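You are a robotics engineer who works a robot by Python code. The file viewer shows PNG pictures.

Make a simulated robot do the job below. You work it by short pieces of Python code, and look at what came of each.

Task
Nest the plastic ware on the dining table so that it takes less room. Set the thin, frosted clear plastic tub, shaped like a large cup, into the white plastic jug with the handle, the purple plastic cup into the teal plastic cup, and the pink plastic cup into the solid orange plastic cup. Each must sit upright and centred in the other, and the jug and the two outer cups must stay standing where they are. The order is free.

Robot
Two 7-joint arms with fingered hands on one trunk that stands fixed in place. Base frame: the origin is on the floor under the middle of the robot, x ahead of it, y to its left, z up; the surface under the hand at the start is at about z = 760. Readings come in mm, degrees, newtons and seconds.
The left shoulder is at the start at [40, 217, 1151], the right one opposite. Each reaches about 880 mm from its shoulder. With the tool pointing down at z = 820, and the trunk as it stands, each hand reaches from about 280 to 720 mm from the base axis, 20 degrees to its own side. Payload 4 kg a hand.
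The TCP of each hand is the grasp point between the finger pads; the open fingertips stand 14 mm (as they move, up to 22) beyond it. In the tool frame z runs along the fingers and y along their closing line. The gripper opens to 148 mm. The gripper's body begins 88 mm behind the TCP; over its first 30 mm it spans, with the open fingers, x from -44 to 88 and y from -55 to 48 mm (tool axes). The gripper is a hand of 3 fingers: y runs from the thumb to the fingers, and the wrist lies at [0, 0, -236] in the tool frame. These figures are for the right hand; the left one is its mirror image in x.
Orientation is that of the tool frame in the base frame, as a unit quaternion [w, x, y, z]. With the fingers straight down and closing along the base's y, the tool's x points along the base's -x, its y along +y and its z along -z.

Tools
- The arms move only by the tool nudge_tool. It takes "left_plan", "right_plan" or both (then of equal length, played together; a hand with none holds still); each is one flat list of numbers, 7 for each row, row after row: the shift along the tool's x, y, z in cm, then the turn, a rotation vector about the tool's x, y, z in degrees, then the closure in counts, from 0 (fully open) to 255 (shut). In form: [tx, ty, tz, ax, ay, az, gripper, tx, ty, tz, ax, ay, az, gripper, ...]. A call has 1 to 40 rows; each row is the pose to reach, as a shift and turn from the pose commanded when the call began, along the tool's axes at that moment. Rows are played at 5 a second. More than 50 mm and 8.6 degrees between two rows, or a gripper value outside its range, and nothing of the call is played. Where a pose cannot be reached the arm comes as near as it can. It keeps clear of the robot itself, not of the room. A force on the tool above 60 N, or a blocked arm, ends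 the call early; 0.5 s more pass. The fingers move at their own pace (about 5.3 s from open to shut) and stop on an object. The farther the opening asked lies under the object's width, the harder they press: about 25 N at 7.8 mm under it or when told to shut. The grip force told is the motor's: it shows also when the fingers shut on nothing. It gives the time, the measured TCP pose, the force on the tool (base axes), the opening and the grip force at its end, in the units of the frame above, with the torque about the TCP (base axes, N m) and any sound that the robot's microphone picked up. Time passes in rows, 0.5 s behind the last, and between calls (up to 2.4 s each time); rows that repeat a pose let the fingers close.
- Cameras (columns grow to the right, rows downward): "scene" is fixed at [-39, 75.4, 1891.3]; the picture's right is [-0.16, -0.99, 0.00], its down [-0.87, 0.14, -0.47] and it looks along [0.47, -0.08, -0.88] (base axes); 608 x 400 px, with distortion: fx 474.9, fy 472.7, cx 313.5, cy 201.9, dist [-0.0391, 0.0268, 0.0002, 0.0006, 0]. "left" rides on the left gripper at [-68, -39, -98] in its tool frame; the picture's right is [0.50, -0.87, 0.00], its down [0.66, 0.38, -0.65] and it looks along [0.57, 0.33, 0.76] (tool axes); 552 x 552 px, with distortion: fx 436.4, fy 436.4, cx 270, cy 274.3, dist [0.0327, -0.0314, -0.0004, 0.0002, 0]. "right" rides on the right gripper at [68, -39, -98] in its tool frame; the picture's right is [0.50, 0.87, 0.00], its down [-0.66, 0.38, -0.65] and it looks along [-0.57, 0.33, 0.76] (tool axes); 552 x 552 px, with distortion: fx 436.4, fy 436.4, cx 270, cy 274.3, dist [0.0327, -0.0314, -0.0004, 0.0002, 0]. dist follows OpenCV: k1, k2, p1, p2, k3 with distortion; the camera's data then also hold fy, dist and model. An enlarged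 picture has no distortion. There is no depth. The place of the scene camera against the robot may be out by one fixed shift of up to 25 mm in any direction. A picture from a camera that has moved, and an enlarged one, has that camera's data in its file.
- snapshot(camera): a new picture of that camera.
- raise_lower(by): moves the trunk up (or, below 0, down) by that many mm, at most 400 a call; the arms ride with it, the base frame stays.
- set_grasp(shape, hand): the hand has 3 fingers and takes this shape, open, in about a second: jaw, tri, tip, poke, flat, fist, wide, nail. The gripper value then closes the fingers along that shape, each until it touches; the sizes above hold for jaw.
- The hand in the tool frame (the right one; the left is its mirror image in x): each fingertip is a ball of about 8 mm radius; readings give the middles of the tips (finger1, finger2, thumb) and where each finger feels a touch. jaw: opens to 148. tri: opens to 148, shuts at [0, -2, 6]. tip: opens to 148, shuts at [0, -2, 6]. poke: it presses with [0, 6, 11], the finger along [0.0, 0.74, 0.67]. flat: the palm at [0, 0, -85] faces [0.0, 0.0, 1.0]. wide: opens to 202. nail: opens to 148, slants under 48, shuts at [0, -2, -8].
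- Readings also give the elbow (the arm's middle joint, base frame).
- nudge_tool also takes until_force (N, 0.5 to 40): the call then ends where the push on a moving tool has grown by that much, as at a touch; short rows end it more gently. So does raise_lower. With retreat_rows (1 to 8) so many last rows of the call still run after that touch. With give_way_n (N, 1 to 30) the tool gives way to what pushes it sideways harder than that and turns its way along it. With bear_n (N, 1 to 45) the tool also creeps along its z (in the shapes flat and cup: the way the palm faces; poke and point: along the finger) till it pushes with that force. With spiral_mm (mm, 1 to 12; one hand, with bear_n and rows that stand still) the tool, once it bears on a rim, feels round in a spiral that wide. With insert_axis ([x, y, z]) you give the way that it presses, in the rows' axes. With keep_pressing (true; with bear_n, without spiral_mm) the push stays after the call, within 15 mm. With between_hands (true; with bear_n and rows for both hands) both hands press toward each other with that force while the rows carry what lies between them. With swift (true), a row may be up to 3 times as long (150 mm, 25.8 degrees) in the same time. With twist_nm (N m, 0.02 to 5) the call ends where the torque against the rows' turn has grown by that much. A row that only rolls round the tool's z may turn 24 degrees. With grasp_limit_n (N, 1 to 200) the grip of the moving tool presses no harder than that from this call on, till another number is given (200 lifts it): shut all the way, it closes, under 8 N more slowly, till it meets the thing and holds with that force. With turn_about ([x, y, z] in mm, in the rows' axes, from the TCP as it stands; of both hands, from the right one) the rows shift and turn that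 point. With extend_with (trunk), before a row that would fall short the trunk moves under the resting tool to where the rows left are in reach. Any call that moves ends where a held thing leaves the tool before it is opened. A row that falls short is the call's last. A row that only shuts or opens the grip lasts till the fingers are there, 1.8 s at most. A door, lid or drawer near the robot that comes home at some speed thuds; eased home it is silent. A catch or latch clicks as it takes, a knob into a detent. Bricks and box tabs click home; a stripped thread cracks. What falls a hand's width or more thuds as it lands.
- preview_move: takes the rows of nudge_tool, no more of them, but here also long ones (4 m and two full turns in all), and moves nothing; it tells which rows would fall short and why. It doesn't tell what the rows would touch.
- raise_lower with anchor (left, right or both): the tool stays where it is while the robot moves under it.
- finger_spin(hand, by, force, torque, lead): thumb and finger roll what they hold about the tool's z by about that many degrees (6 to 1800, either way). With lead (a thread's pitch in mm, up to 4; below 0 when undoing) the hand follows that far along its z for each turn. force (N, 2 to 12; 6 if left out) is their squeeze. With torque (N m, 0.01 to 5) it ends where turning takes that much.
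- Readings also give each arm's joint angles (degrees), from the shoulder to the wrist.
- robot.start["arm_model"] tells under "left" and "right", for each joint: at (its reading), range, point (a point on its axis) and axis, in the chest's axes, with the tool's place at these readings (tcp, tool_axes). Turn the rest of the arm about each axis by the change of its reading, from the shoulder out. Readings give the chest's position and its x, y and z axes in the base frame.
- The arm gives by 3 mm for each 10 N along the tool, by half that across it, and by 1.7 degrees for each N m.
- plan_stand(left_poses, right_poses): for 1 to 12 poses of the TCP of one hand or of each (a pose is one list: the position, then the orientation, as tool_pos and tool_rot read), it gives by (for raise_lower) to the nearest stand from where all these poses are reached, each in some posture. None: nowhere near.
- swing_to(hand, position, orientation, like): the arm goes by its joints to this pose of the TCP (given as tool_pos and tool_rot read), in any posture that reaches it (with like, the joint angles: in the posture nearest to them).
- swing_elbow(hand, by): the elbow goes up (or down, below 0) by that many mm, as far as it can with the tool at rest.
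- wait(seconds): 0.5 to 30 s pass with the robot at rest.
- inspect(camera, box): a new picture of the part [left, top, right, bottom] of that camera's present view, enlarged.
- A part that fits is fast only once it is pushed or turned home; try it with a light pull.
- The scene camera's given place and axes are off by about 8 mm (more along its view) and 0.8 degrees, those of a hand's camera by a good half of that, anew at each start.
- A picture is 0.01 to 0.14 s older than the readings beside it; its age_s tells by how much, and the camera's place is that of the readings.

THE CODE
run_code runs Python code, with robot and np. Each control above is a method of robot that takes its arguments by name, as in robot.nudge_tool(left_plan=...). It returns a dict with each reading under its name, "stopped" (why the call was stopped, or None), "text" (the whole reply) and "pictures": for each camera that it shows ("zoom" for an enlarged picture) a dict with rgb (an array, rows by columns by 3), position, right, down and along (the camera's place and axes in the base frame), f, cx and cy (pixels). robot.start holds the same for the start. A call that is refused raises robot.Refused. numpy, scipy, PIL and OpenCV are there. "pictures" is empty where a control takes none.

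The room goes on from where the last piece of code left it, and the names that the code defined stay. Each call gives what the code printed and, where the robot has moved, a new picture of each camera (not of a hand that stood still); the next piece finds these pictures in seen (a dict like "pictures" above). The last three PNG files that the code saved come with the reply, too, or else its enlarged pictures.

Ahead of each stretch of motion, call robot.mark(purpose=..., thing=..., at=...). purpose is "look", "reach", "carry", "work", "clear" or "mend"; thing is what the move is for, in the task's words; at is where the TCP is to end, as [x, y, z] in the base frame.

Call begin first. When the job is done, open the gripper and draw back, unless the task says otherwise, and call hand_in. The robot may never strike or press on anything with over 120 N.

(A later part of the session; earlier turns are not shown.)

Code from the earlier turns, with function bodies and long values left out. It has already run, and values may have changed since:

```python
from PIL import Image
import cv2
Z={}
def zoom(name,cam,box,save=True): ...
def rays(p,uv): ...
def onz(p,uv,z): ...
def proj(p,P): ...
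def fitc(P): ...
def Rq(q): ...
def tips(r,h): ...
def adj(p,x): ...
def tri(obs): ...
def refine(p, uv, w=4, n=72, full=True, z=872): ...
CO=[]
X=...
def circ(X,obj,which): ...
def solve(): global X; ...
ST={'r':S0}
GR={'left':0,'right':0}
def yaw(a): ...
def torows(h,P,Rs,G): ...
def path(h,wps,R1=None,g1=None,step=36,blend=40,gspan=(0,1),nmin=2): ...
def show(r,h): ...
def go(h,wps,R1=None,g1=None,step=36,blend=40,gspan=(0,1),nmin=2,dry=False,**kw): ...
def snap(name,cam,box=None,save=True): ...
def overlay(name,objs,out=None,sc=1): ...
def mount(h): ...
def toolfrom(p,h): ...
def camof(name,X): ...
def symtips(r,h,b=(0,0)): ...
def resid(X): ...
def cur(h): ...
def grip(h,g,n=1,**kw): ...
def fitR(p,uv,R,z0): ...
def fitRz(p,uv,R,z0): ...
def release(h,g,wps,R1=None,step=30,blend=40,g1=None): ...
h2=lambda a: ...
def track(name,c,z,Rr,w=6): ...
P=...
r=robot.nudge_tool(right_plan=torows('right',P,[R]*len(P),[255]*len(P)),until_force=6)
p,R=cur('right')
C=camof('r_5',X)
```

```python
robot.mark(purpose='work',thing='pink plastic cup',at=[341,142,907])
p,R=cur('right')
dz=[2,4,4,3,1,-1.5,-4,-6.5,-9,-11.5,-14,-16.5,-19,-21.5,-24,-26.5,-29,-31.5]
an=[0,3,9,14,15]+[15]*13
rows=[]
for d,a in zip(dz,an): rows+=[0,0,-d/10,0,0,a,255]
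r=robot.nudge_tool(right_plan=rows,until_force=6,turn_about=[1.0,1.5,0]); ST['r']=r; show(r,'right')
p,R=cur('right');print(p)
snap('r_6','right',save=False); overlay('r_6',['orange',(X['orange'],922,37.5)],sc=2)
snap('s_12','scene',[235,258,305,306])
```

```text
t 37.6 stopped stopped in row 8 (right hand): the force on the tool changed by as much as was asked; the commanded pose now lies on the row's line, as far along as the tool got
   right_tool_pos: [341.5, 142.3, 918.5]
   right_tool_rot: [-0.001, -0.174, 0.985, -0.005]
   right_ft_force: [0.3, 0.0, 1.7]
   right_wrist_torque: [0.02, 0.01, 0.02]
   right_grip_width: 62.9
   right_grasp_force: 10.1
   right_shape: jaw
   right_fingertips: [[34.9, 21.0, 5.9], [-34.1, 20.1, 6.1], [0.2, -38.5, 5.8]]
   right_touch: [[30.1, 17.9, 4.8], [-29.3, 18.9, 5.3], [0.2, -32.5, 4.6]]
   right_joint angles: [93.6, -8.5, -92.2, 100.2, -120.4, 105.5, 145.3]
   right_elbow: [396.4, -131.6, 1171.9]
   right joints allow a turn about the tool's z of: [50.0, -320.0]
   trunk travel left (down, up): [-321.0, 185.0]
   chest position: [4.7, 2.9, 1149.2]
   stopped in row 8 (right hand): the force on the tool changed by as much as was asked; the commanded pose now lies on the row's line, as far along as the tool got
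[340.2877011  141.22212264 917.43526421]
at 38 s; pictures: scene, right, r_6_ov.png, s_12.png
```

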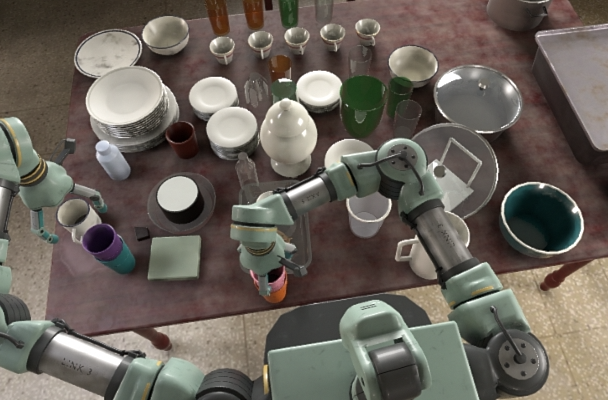

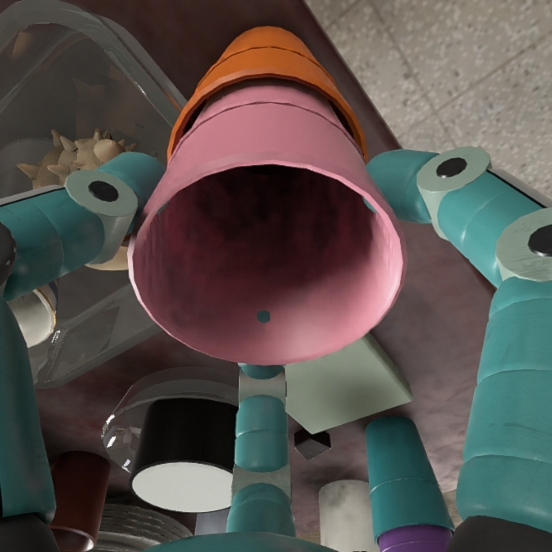

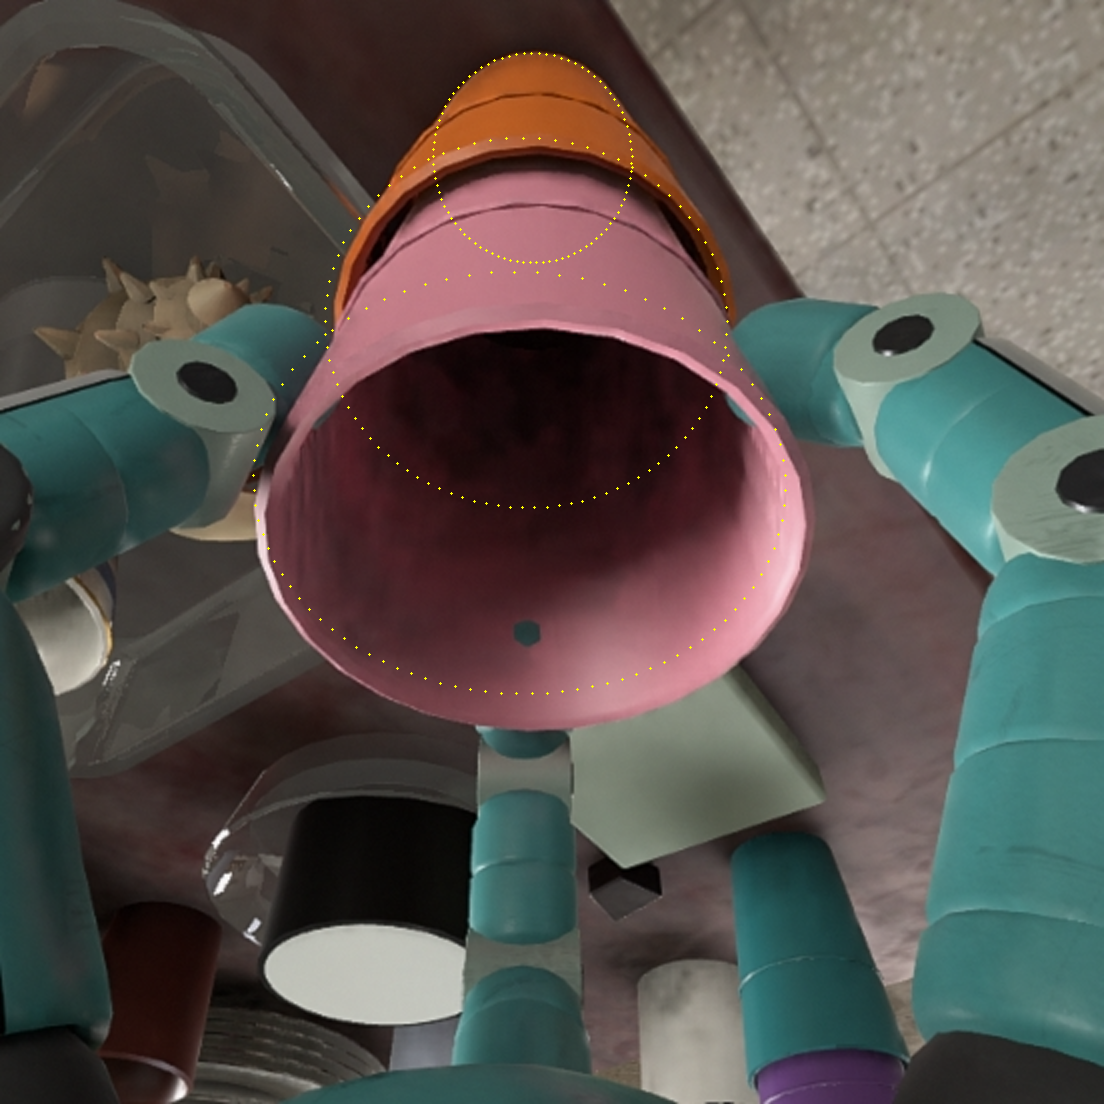

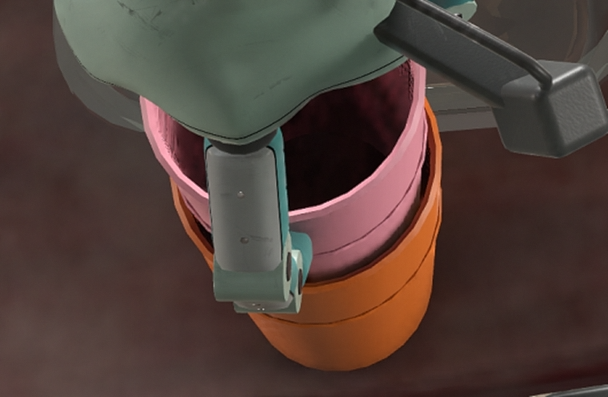

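```python
snap('r_6z','right',[153,10,383,240],save=False)
Image.fromarray(np.hstack([Z['r_5z']['rgb'],Z['r_6z']['rgb']])).save('cmp.png')
Image.fromarray(cv2.resize(np.vstack([Z['r_5z']['rgb'][20:260],Z['r_6z']['rgb'][20:260]]),None,fx=2,fy=2,interpolation=cv2.INTER_CUBIC)).save('cmp2.png')
Image.fromarray(cv2.resize(np.hstack([Z['s_11']['rgb'][60:390,140:470],Z['s_12']['rgb'][60:390,140:470]]),None,fx=2,fy=2,interpolation=cv2.INTER_CUBIC)).save('cmp3.png')
```

```text
at 38 s; pictures: cmp.png, cmp2.png, cmp3.png
```

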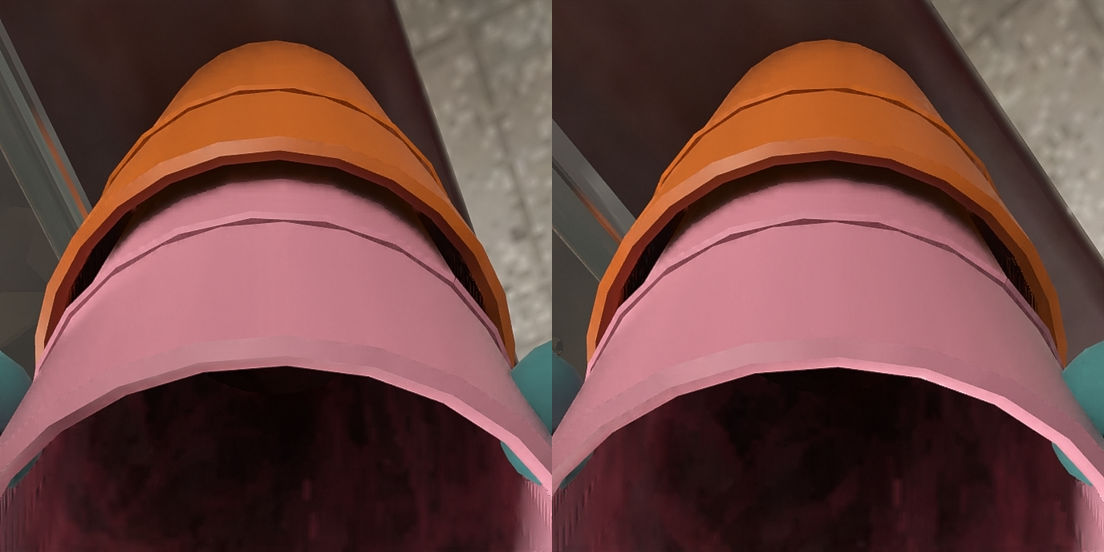

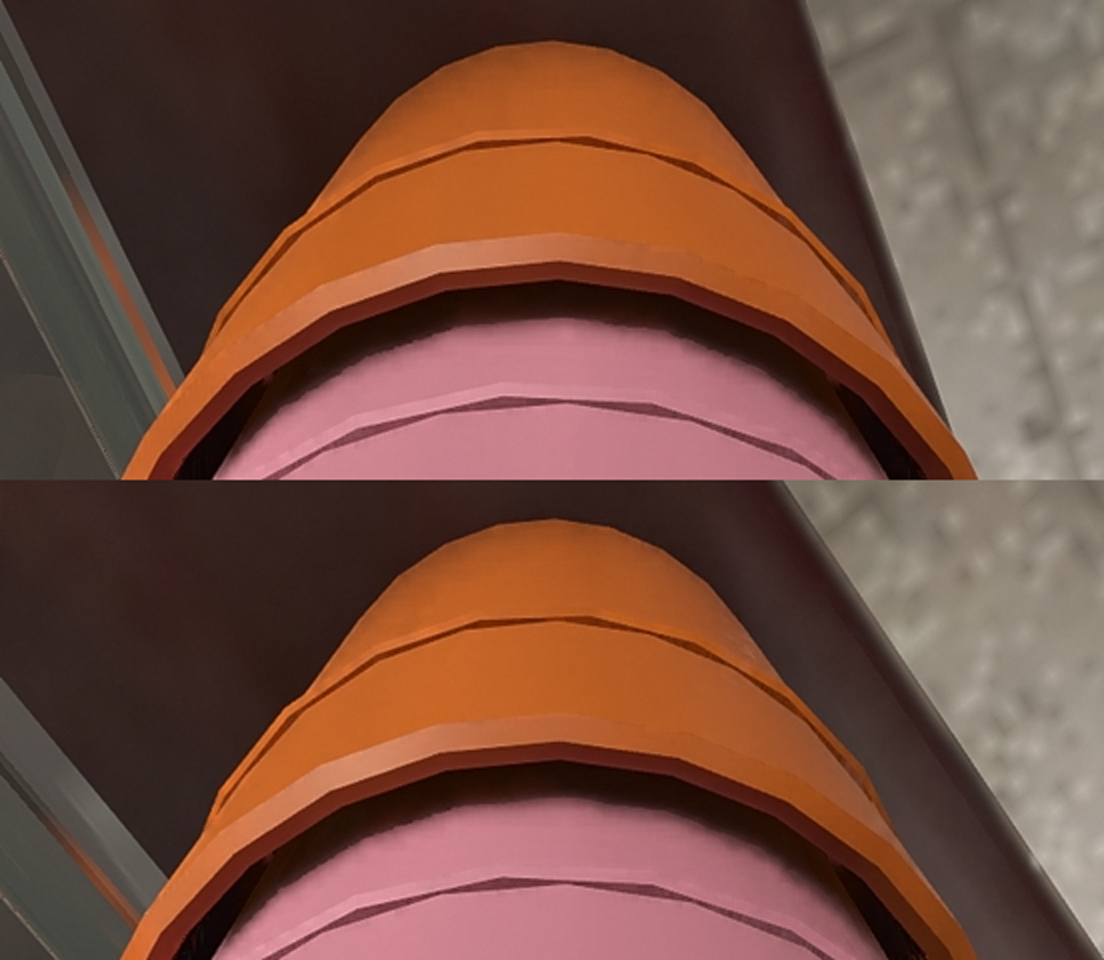

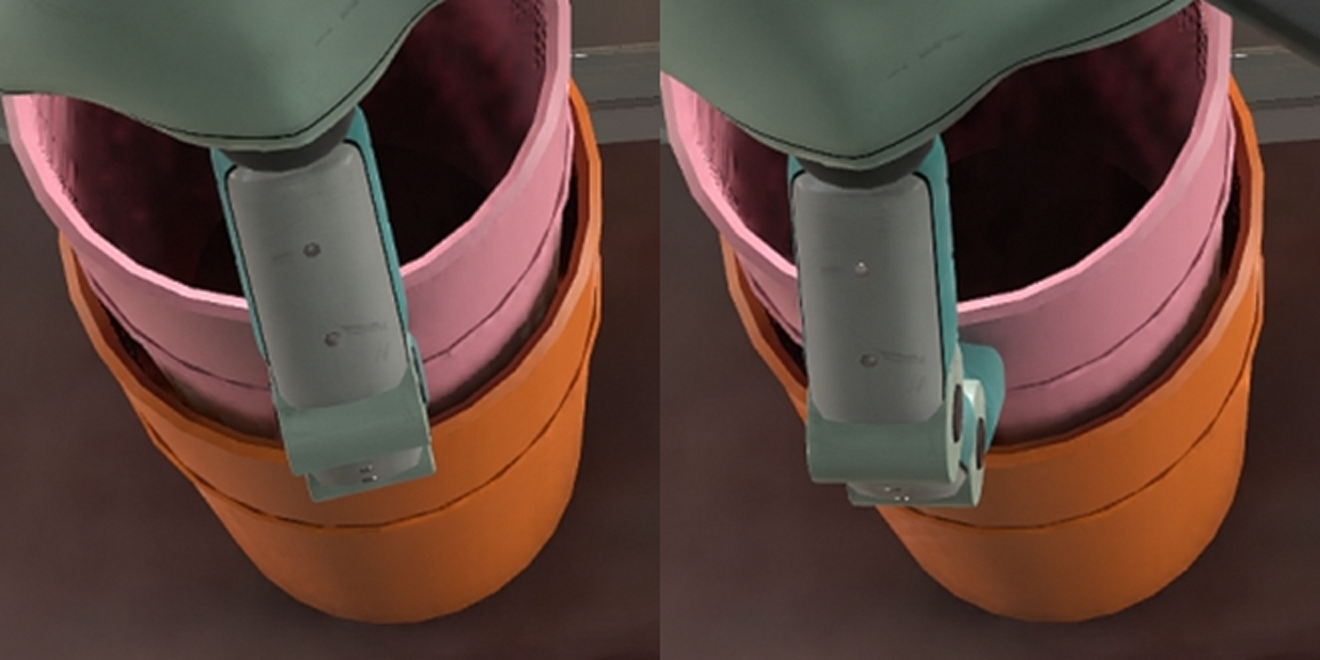

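```python
p,R=cur('right')
W=[[p[0],p[1],1000],[487.6,-116.8,1000],[487.6,-116.8,928]]
GR['right']=80
P=go('right',W,yaw(20),15,blend=[40,45],step=36,dry=True); print(P.round(0))
robot.mark(purpose='clear',thing='pink plastic cup',at=[340,141,985])
r=grip('right',80,1)
robot.mark(purpose='reach',thing='thin, frosted clear plastic tub',at=[488,-117,878])
r=go('right',W,yaw(20),15,blend=[40,45],step=36)
print(cur('right')[0])
snap('r_7','right',save=False); overlay('r_7',['tub'],sc=2)
snap('s_13','scene',[240,160,490,320],save=False); overlay('s_13',['orange',(X['orange'],930,37.5),'tub','jug'],sc=2)
```

```text
16 every row is in reach
right fingertips at the last pose, as now bent (base frame): [[447.0, -110.0, 922.0], [513.0, -88.0, 922.0], [500.0, -154.0, 921.0]]
[[ 340.  141.  919.]
 [ 340.  141.  930.]
 [ 340.  141.  953.]
 [ 343.  136.  985.]
 [ 358.  109. 1000.]
 [ 376.   79. 1000.]
 [ 394.   48. 1000.]
 [ 411.   17. 1000.]
 [ 429.  -14. 1000.]
 [ 446.  -45. 1000.]
 [ 464.  -75. 1000.]
 [ 481. -105.  991.]
 [ 487. -116.  963.]
 [ 488. -117.  940.]
 [ 488. -117.  930.]
 [ 488. -117.  928.]]
t 38.9 stopped None
   right_tool_pos: [340.6, 140.0, 918.9]
   right_tool_rot: [-0.001, -0.174, 0.985, -0.005]
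   right_ft_force: [0.1, 0.0, 0.8]
   right_mean force: [0.35, -0.01, 0.31]
   right_wrist_torque: [0.06, 0.04, -0.01]
   right_grip_width: 99.6
   right_grasp_force: 0.1
   right_shape: jaw
   right_fingertips: [[51.3, 30.0, 6.1], [-50.6, 29.4, 5.8], [0.5, -59.2, 5.6]]
   right_joint angles: [93.5, -8.4, -92.2, 100.4, -120.4, 105.5, 145.3]
   right_elbow: [395.8, -132.8, 1172.3]
   right joints allow a turn about the tool's z of: [50.0, -320.0]
   trunk travel left (down, up): [-321.0, 185.0]
   chest position: [4.7, 2.9, 1149.2]
t 42.5 stopped None
   right_tool_pos: [486.8, -116.3, 927.0]
   right_tool_rot: [-0.001, -0.174, 0.985, 0.001]
   right_ft_force: [0.2, 0.3, -0.7]
   right_wrist_torque: [-0.01, -0.02, 0.0]
   right_grip_width: 139.1
   right_grasp_force: 0.1
   right_shape: jaw
   right_fingertips: [[67.5, 38.7, 6.1], [-68.4, 38.3, 6.0], [0.2, -77.5, 7.1]]
   right_joint angles: [97.0, 30.0, -97.2, 102.6, -116.9, 102.6, 110.1]
   right_elbow: [371.5, -371.8, 1186.3]
   right joints allow a turn about the tool's z of: [90.0, -280.0]
   trunk travel left (down, up): [-321.0, 185.0]
   chest position: [4.4, 1.4, 1150.5]
[ 488.00484735 -116.92471366  927.86880985]
at 43 s; pictures: scene, right, r_7_ov.png, s_13_ov.png
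```

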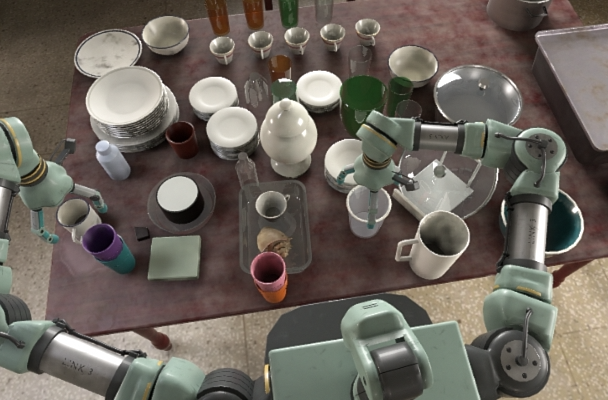

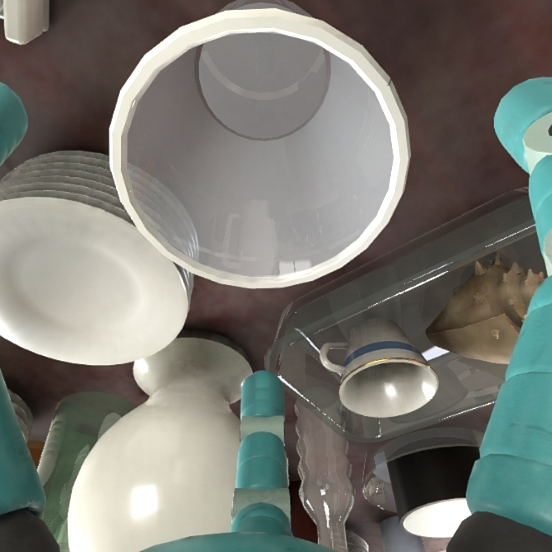

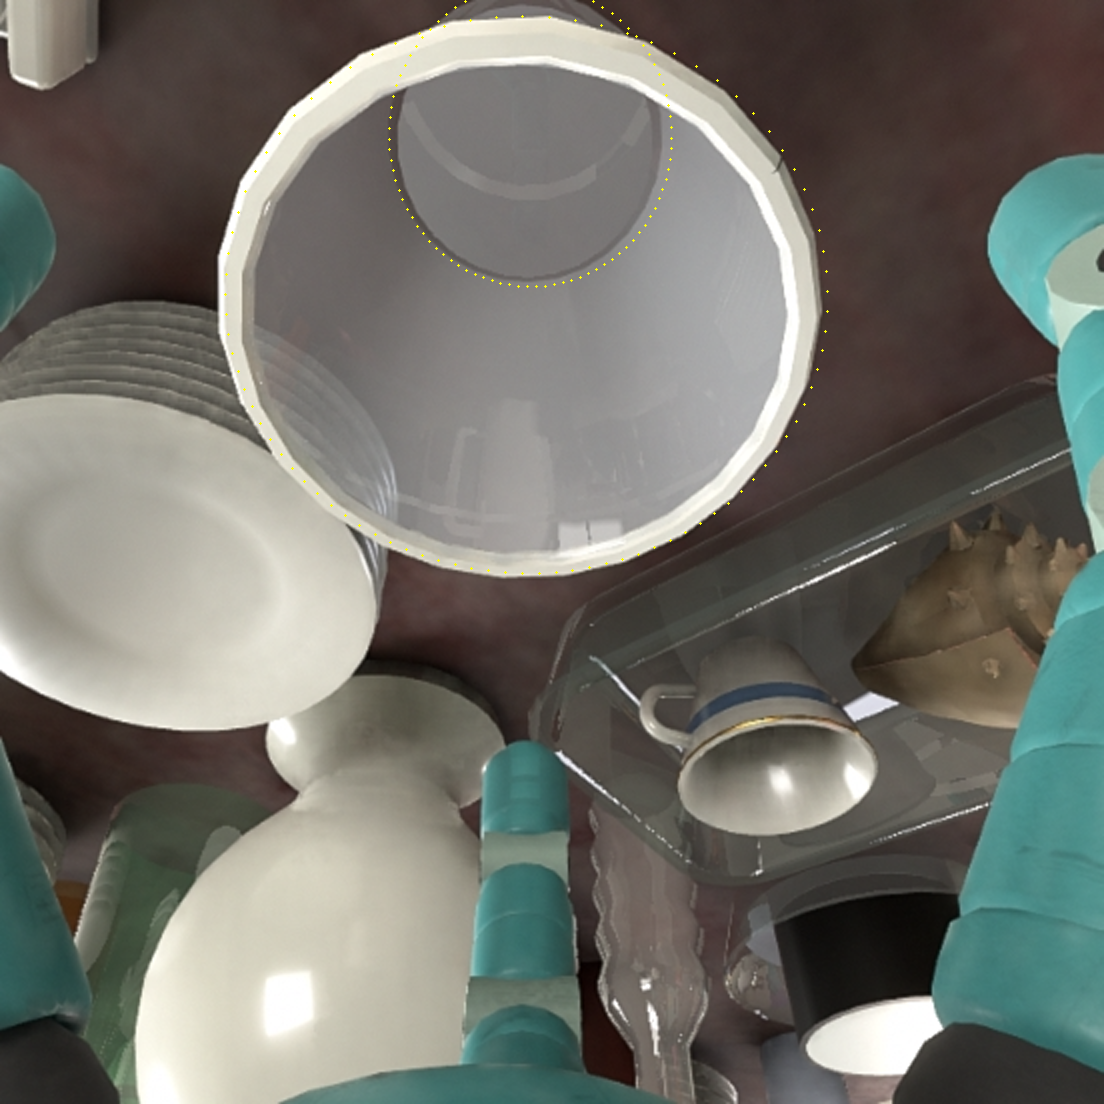

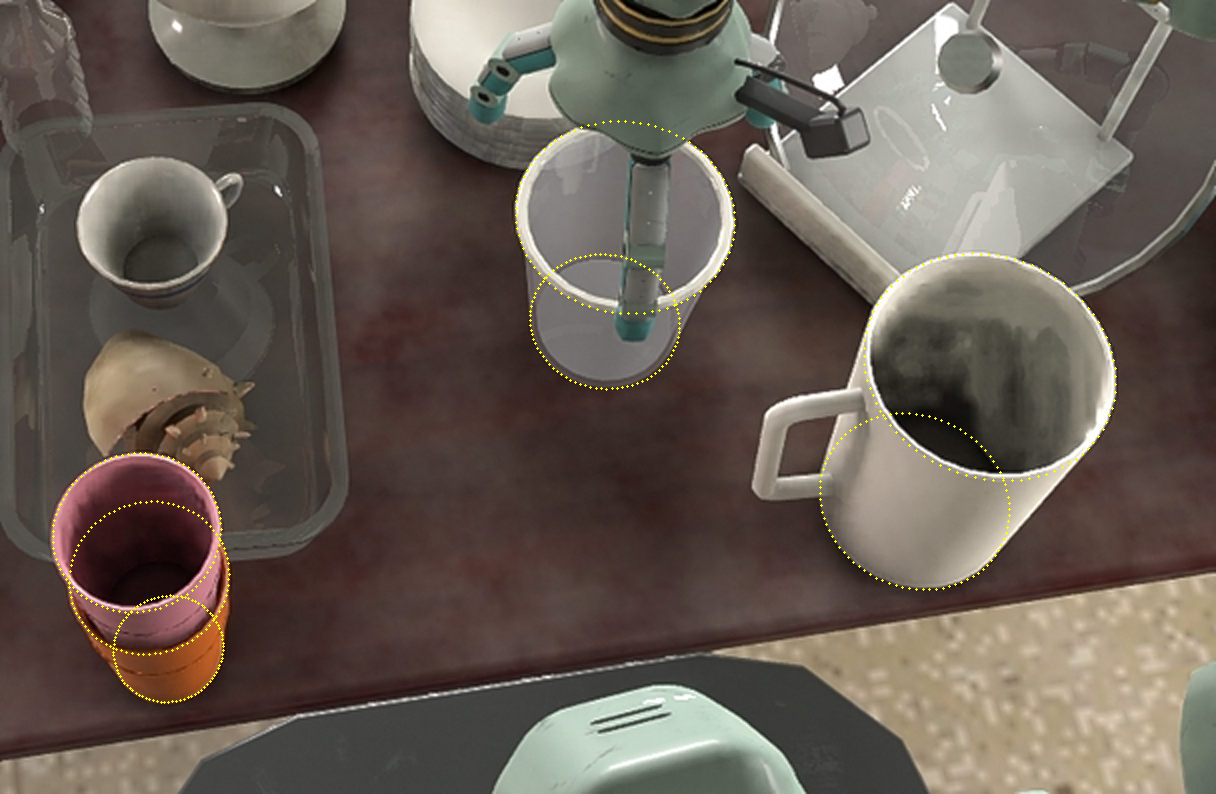

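```python
ut=h2([(219,290),(238,185),(295,107),(360,57),(450,21),(545,16),(640,39),(725,92),(785,165),(812,230),(822,320),(795,412),(738,495),(650,552),(560,576),(480,574),(385,546),(300,487),(240,400)])
print(fitR(camof('r_7',X),ut,54.8,883))
CO.append(('r_7','tub','rim',ut,0.5)); solve()
c=X['tub'][:2]
r=go('right',[[c[0],c[1],879]],yaw(20),24,step=22)
p,R=cur('right');print(p)
snap('r_8','right',save=False); overlay('r_8',['tub'],sc=2)
snap('s_14','scene',[325,170,430,245])
```

```text
(array([ 488.35, -117.6 ,  884.18]), np.float64(0.25))
cs [ 2.36 13.35  8.72  0.49 -0.35  0.85] +- [2.5 2.1 1.8 0.1 0.1 0.1]
cl [-1.23  1.76 -2.25  0.31 -0.21 -0.16] +- [0.6 0.5 1.  0.1 0.1 0.1]
cr [ 2.73  0.76 -3.49 -0.18 -0.29 -0.44] +- [0.7 0.4 1.1 0.1 0.1 0.2]
zt [759.66] +- [1.2]
cup [109.93  37.56  27.96] +- [0.8 0.1 0.3]
teal [471.13 515.49] +- [0.8 0.7]
purple [349.88 270.33] +- [0.5 0.5]
orange [340.37 140.8 ] +- [0.5 0.4]
pink [340.84  -8.33] +- [0.5 0.4]
tub [ 488.75 -116.96  123.1    55.08   41.05] +- [0.5 0.5 0.9 0.2 0.4]
jug [ 360.94 -257.2   171.49   57.54   49.49] +- [1.4 1.1 2.7 0.3 1.1]
plates [ 658.38 -109.69   58.09   72.57   -0.  ] +- [2.4 1.  3.7 0.5 1. ]
knob [ 721.57   50.97 1006.75] +- [5.3 1.6 6.3]
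purple2 [408.94 286.85] +- [0.5 0.4]
tb [-0.47 -0.19] +- [0.4 0.9]
cost 78.90458376118147 425
t 43.9 stopped None
   right_tool_pos: [488.0, -116.1, 877.7]
   right_tool_rot: [-0.001, -0.174, 0.985, 0.0]
   right_ft_force: [0.0, -0.9, 0.7]
   right_wrist_torque: [-0.04, 0.02, 0.03]
   right_grip_width: 133.2
   right_grasp_force: 0.1
   right_shape: jaw
   right_fingertips: [[64.3, 37.1, 6.7], [-64.6, 36.4, 6.0], [-0.1, -75.4, 5.7]]
   right_joint angles: [91.6, 29.6, -98.6, 102.3, -120.5, 98.5, 112.5]
   right_elbow: [371.5, -370.1, 1158.1]
   right joints allow a turn about the tool's z of: [90.0, -290.0]
   trunk travel left (down, up): [-321.0, 185.0]
   chest position: [4.5, 1.5, 1150.5]
[ 486.87716823 -116.4994116   878.12132343]
at 44 s; pictures: scene, right, r_8_ov.png, s_14.png
```

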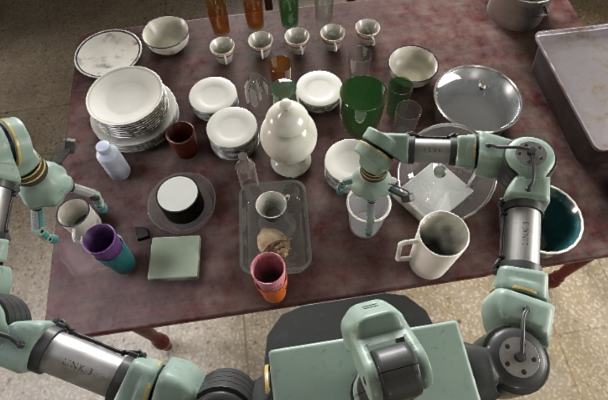

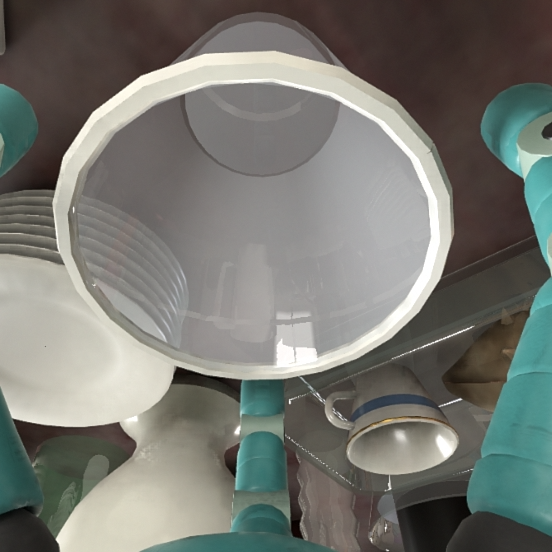

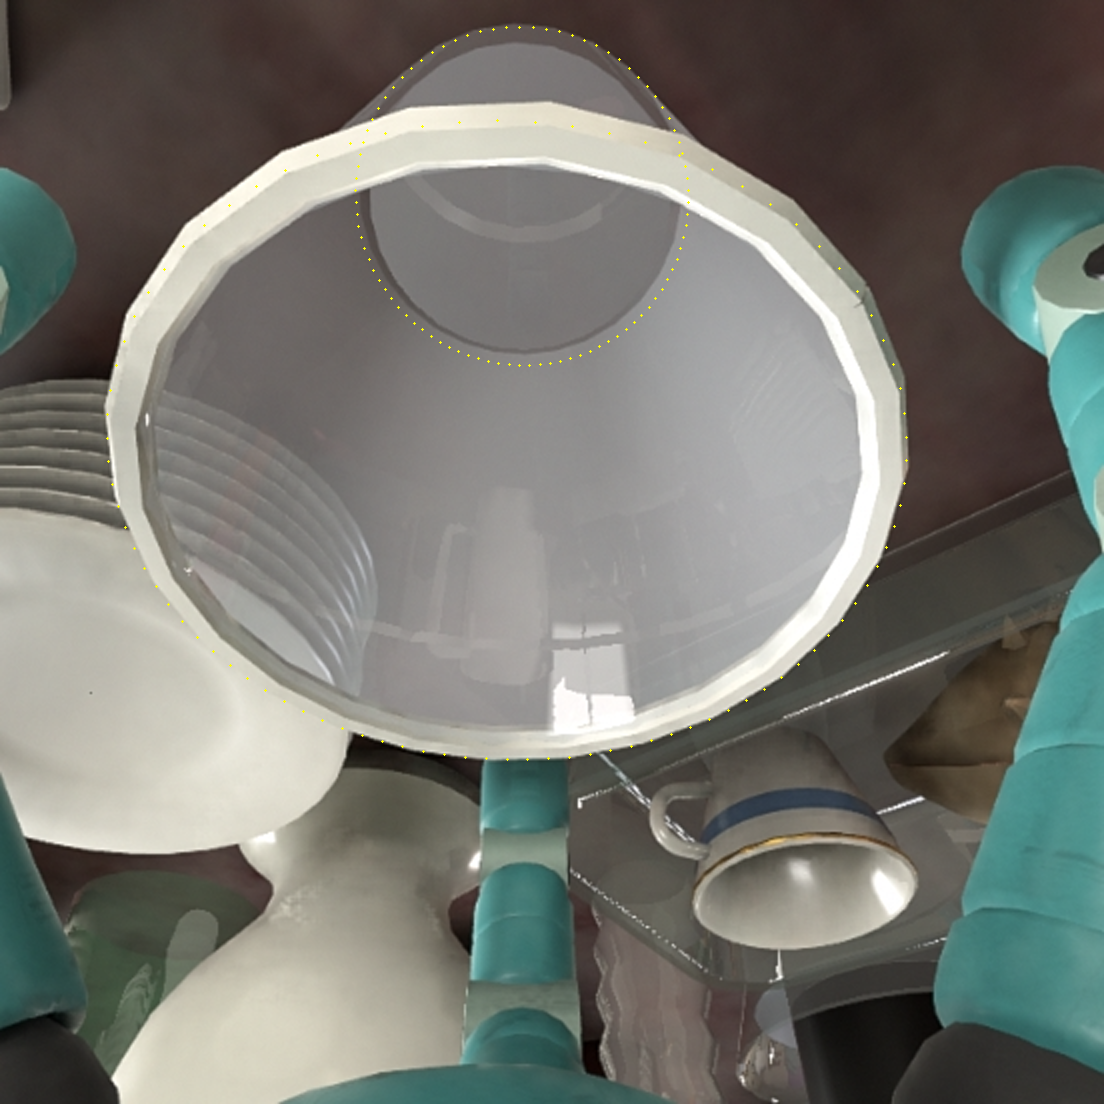

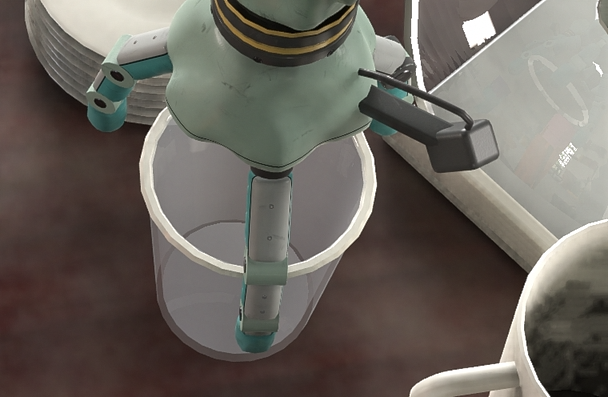

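```python
p,R=cur('right')
d=R.inv().apply([1.7,-0.4,0])/10
r=robot.nudge_tool(right_plan=[float(d[0]),float(d[1]),0,0,0,0,30, float(d[0]),float(d[1]),0,0,0,0,255],grasp_limit_n=8); ST['r']=r; GR['right']=255; show(r,'right')
p,R=cur('right');print(p)
snap('r_9','right',save=False); overlay('r_9',['tub'],sc=2)
W=[[p[0],p[1],1082],[360.9,-257.2,1082],[360.9,-257.2,1063]]
P=go('right',W,yaw(20),255,blend=[60,30],step=32,dry=True); print(P.round(0))
```

```text
t 46.6 stopped None
   right_tool_pos: [489.8, -117.2, 877.3]
   right_tool_rot: [-0.001, -0.174, 0.985, 0.001]
   right_ft_force: [-0.4, -0.1, -0.4]
   right_wrist_torque: [0.03, -0.02, -0.03]
   right_grip_width: 93.8
   right_grasp_force: 7.9
   right_shape: jaw
   right_fingertips: [[47.6, 28.5, 5.8], [-43.8, 25.7, 5.8], [-0.3, -56.9, 6.4]]
   right_touch: [[44.8, 23.7, 4.5], [-39.9, 22.5, 4.8], [1.9, -51.3, -0.7]]
   right_joint angles: [91.5, 29.6, -98.6, 101.9, -120.5, 98.4, 112.1]
   right_elbow: [371.5, -370.1, 1158.1]
   right joints allow a turn about the tool's z of: [90.0, -290.0]
   trunk travel left (down, up): [-321.0, 185.0]
   chest position: [4.5, 1.5, 1150.5]
[ 489.16916351 -117.45776178  877.14278376]
17 every row is in reach
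right fingertips at the last pose, as now bent (base frame): [[306.0, -246.0, 1058.0], [393.0, -217.0, 1058.0], [380.0, -310.0, 1058.0]]
[[ 489. -117.  879.]
 [ 489. -117.  887.]
 [ 489. -117.  905.]
 [ 489. -117.  932.]
 [ 489. -117.  963.]
 [ 489. -117.  993.]
 [ 489. -117. 1023.]
 [ 485. -122. 1053.]
 [ 472. -137. 1075.]
 [ 452. -158. 1082.]
 [ 431. -180. 1082.]
 [ 411. -203. 1082.]
 [ 390. -225. 1082.]
 [ 372. -245. 1081.]
 [ 362. -256. 1072.]
 [ 361. -257. 1064.]
 [ 361. -257. 1063.]]
at 47 s; pictures: scene, right, r_9_ov.png
```

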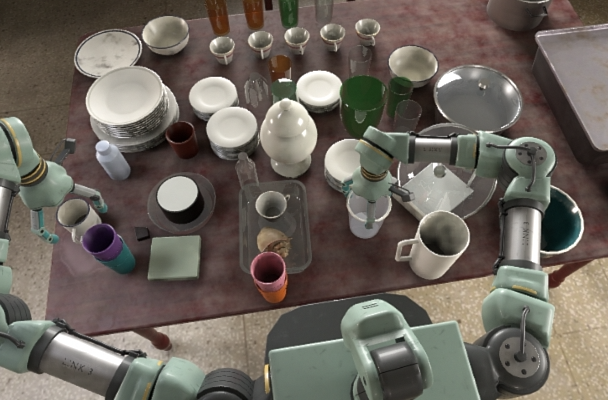

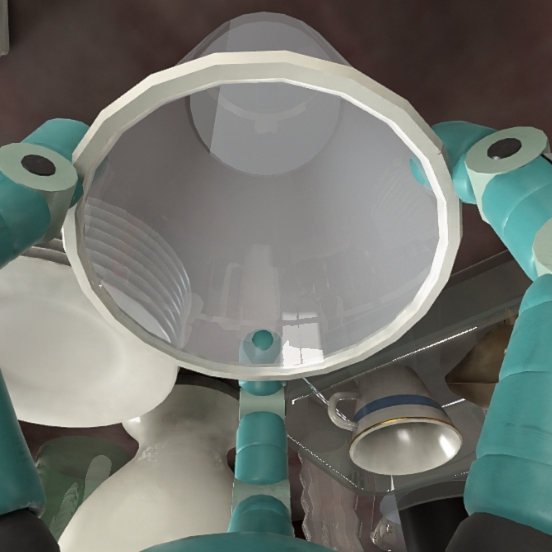

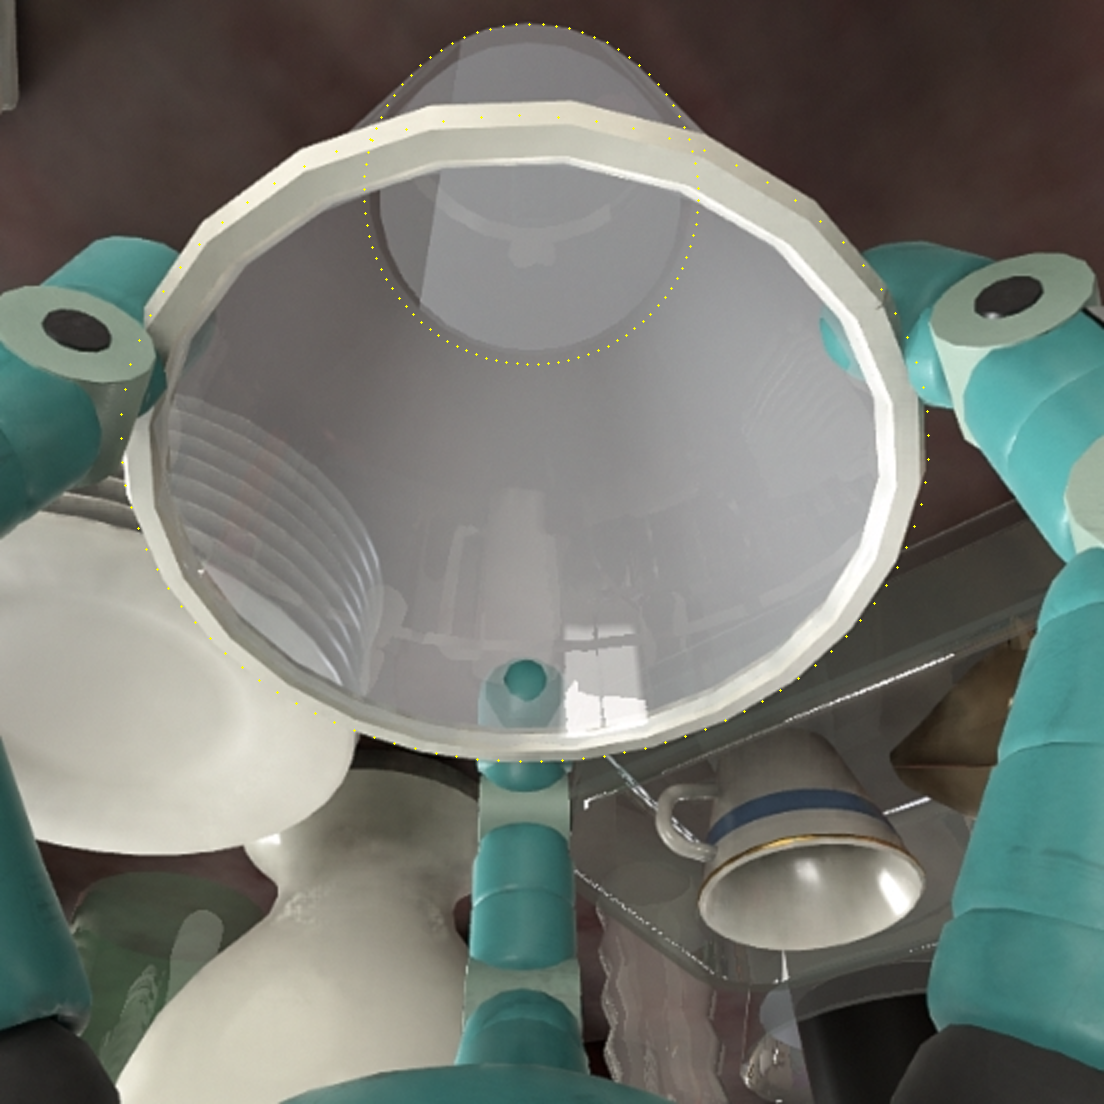

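```python
robot.mark(purpose='carry',thing='thin, frosted clear plastic tub',at=[361,-257,946])
r=go('right',W,yaw(20),255,blend=[60,30],step=32)
print(cur('right')[0])
snap('r_10','right',save=False); overlay('r_10',['jug'],sc=2)
snap('s_15','scene',[370,170,520,290],save=False); overlay('s_15',['jug'],sc=2)
```

```text
t 50.5 stopped None
   right_tool_pos: [361.5, -257.1, 1063.9]
   right_tool_rot: [-0.001, -0.174, 0.985, 0.001]
   right_ft_force: [-0.5, 0.4, -0.5]
   right_wrist_torque: [0.02, 0.01, -0.02]
   right_grip_width: 93.8
   right_grasp_force: 7.7
   right_shape: jaw
   right_fingertips: [[49.6, 26.4, 6.2], [-44.1, 24.8, 6.7], [-0.3, -56.9, 6.4]]
   right_touch: [[44.3, 24.7, 5.9], [-39.8, 22.1, 5.9], [2.2, -52.5, 0.6]]
   right_joint angles: [118.0, 57.0, -93.0, 126.2, -106.6, 120.3, 99.3]
   right_elbow: [238.6, -505.9, 1256.9]
   right joints allow a turn about the tool's z of: [90.0, -270.0]
   trunk travel left (down, up): [-321.0, 185.0]
   chest position: [4.0, 1.1, 1149.3]
[ 360.52833729 -257.16770917 1064.6569935 ]
at 50 s; pictures: scene, right, r_10_ov.png, s_15_ov.png
```

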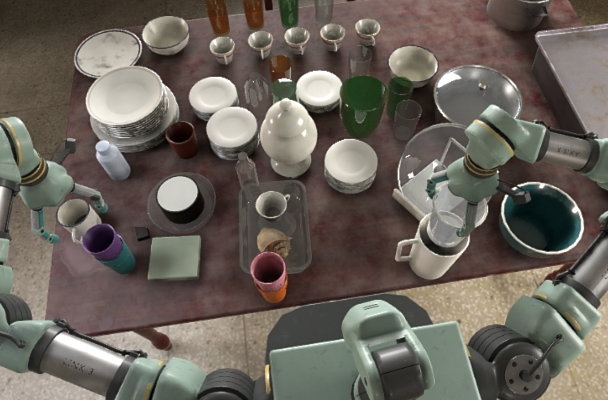

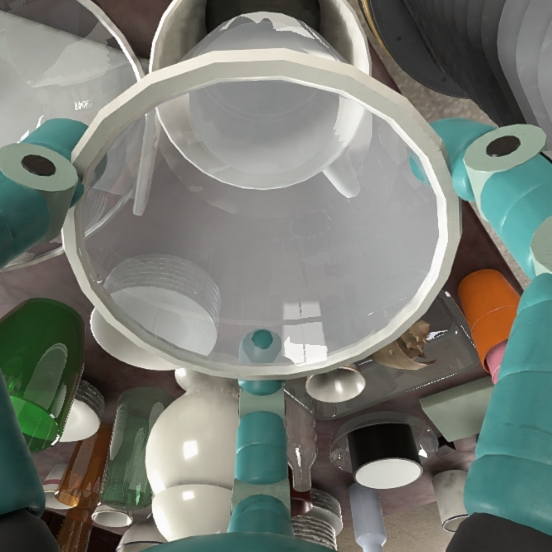

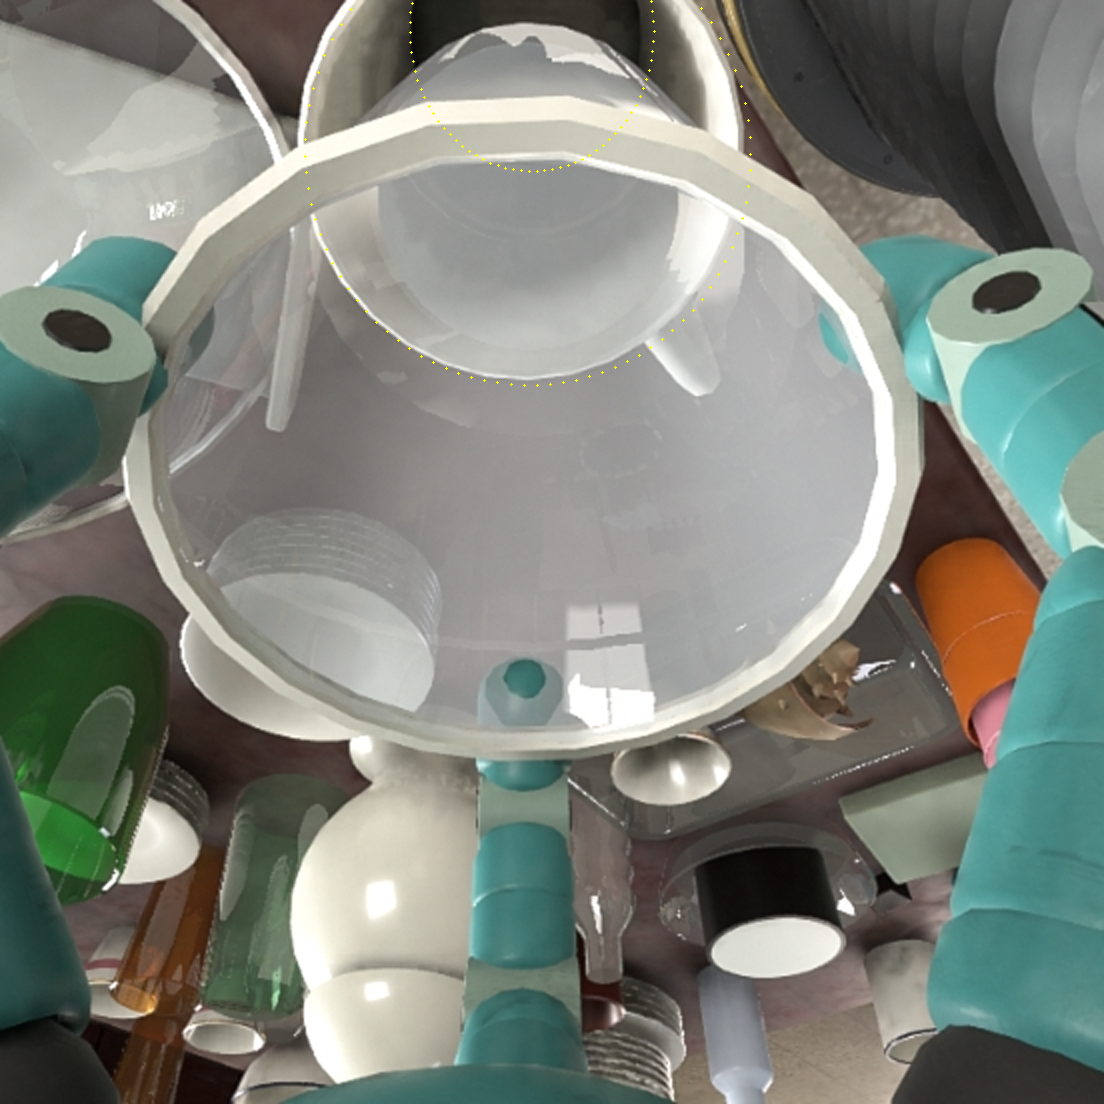

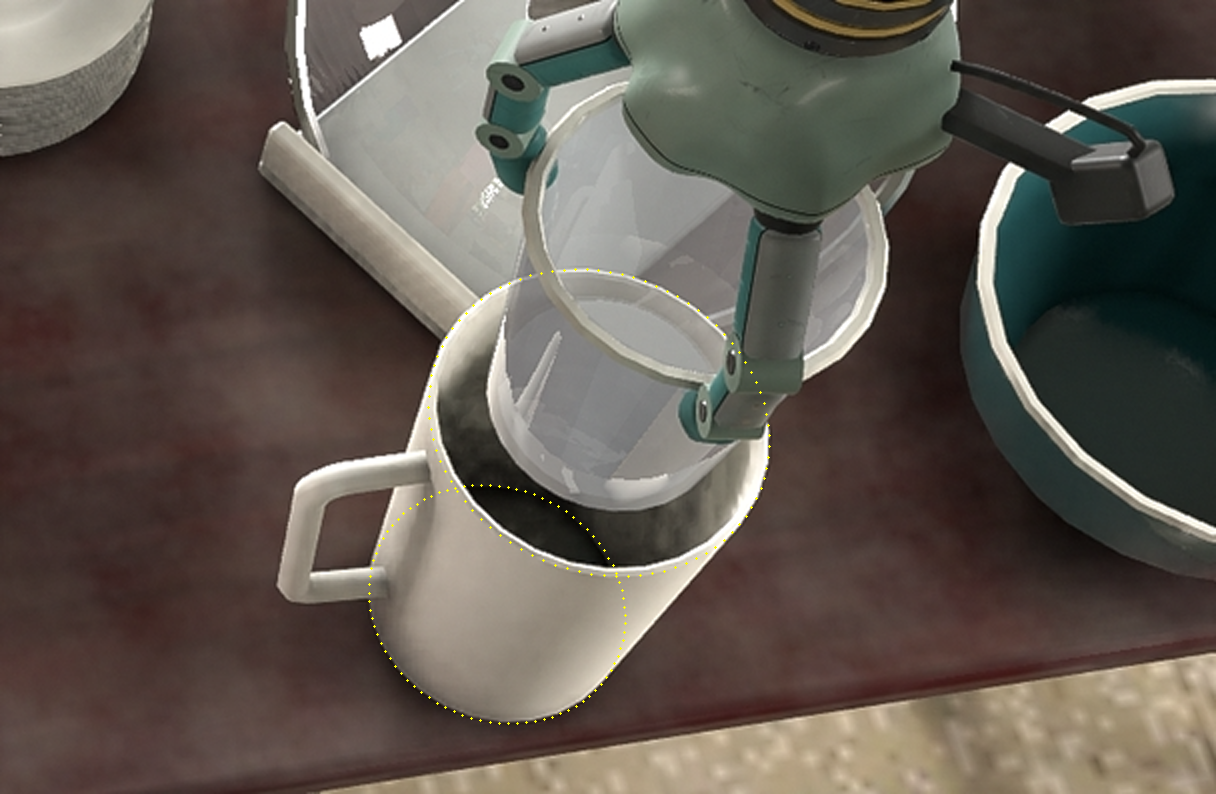

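```python
C=camof('r_10',X)
uj=h2([(345,3),(318,42),(302,90),(298,135),(312,228),(345,285),(400,338),(460,370),(525,380),(585,372),(640,346),(728,228),(745,140),(738,80),(718,32),(697,2)])
print('jug rim',fitR(C,uj,57.5,931),fitRz(C,uj,57.5,931),fitc(onz(C,uj,931)))
# top outer edge of the tub's lip
ut=h2([(123,460),(132,520),(165,590),(225,665),(320,722),(420,750),(530,760),(640,745),(750,705),(840,640),(900,555),(923,460),(917,385),(430,124),(570,121),(700,156),(302,166),(205,240)])
a=fitR(C,ut,54.8,1070); print('tub rim',a)
print('tub base',fitRz(C,h2([(420,68),(455,42),(490,28),(530,23),(570,28),(605,44),(635,68)]),41,a[0][2]-122))
cs=camof('s_15',X)
print('tub base (scene)',fitRz(cs,h2([(487,385),(492,425),(515,465),(560,498),(615,511),(665,503),(700,483)]),41,a[0][2]-122))
print('jug',X['jug'])
print(np.degrees((cur('right')[1]*yaw(20).inv()).as_rotvec()))
```

```text
jug rim (array([ 360.88, -259.53,  931.33]), np.float64(0.4)) (array([ 360.97, -259.43]), np.float64(0.4)) (array([ 360.97219736, -259.48910035,   57.50776331]), np.float64(0.3938092889517778))
tub rim (array([ 360.46, -257.12, 1070.56]), np.float64(0.57))
tub base (array([ 360.48, -256.89]), np.float64(0.36))
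tub base (scene) (array([ 360.41, -255.91]), np.float64(0.48))
jug [ 360.93766063 -257.20203     171.48774225   57.54136633   49.49432928]
[ 0.09891759  0.05300177 -0.0771765 ]
at 50 s; pictures: none, as the robot has not moved
```

```python
p,R=cur('right')
r=go('right',[p+[0.5,-2.1,-25],[p[0]+0.5,p[1]-2.1,946.5]],R,255,blend=10,step=9,until_force=3)
p,R=cur('right');print(p)
snap('r_11','right',save=False); overlay('r_11',[(np.array([361,-259.3]),931.3,57.5)],sc=2)
snap('s_16','scene',[380,195,500,285],save=False); overlay('s_16',['jug'],sc=2)
```

```text
t 56.2 stopped None
   right_tool_pos: [361.5, -258.7, 946.5]
   right_tool_rot: [0.0, -0.174, 0.985, 0.001]
   right_ft_force: [0.2, -0.2, -1.3]
   right_wrist_torque: [-0.01, -0.02, 0.0]
   right_grip_width: 93.0
   right_grasp_force: 7.6
   right_shape: jaw
   right_fingertips: [[48.5, 26.6, 6.4], [-44.4, 24.8, 6.1], [-0.3, -56.9, 6.4]]
   right_touch: [[44.0, 24.1, 7.3], [-39.8, 20.2, 4.7], [1.8, -51.4, -0.4]]
   right_joint angles: [103.0, 59.5, -98.8, 132.7, -117.0, 105.7, 109.2]
   right_elbow: [250.5, -516.3, 1193.2]
   right joints allow a turn about the tool's z of: [100.0, -290.0]
   trunk travel left (down, up): [-321.0, 185.0]
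   chest position: [3.9, 1.0, 1149.5]
[ 361.05885359 -260.37872293  945.94764724]
at 56 s; pictures: scene, right, r_11_ov.png, s_16_ov.png
```

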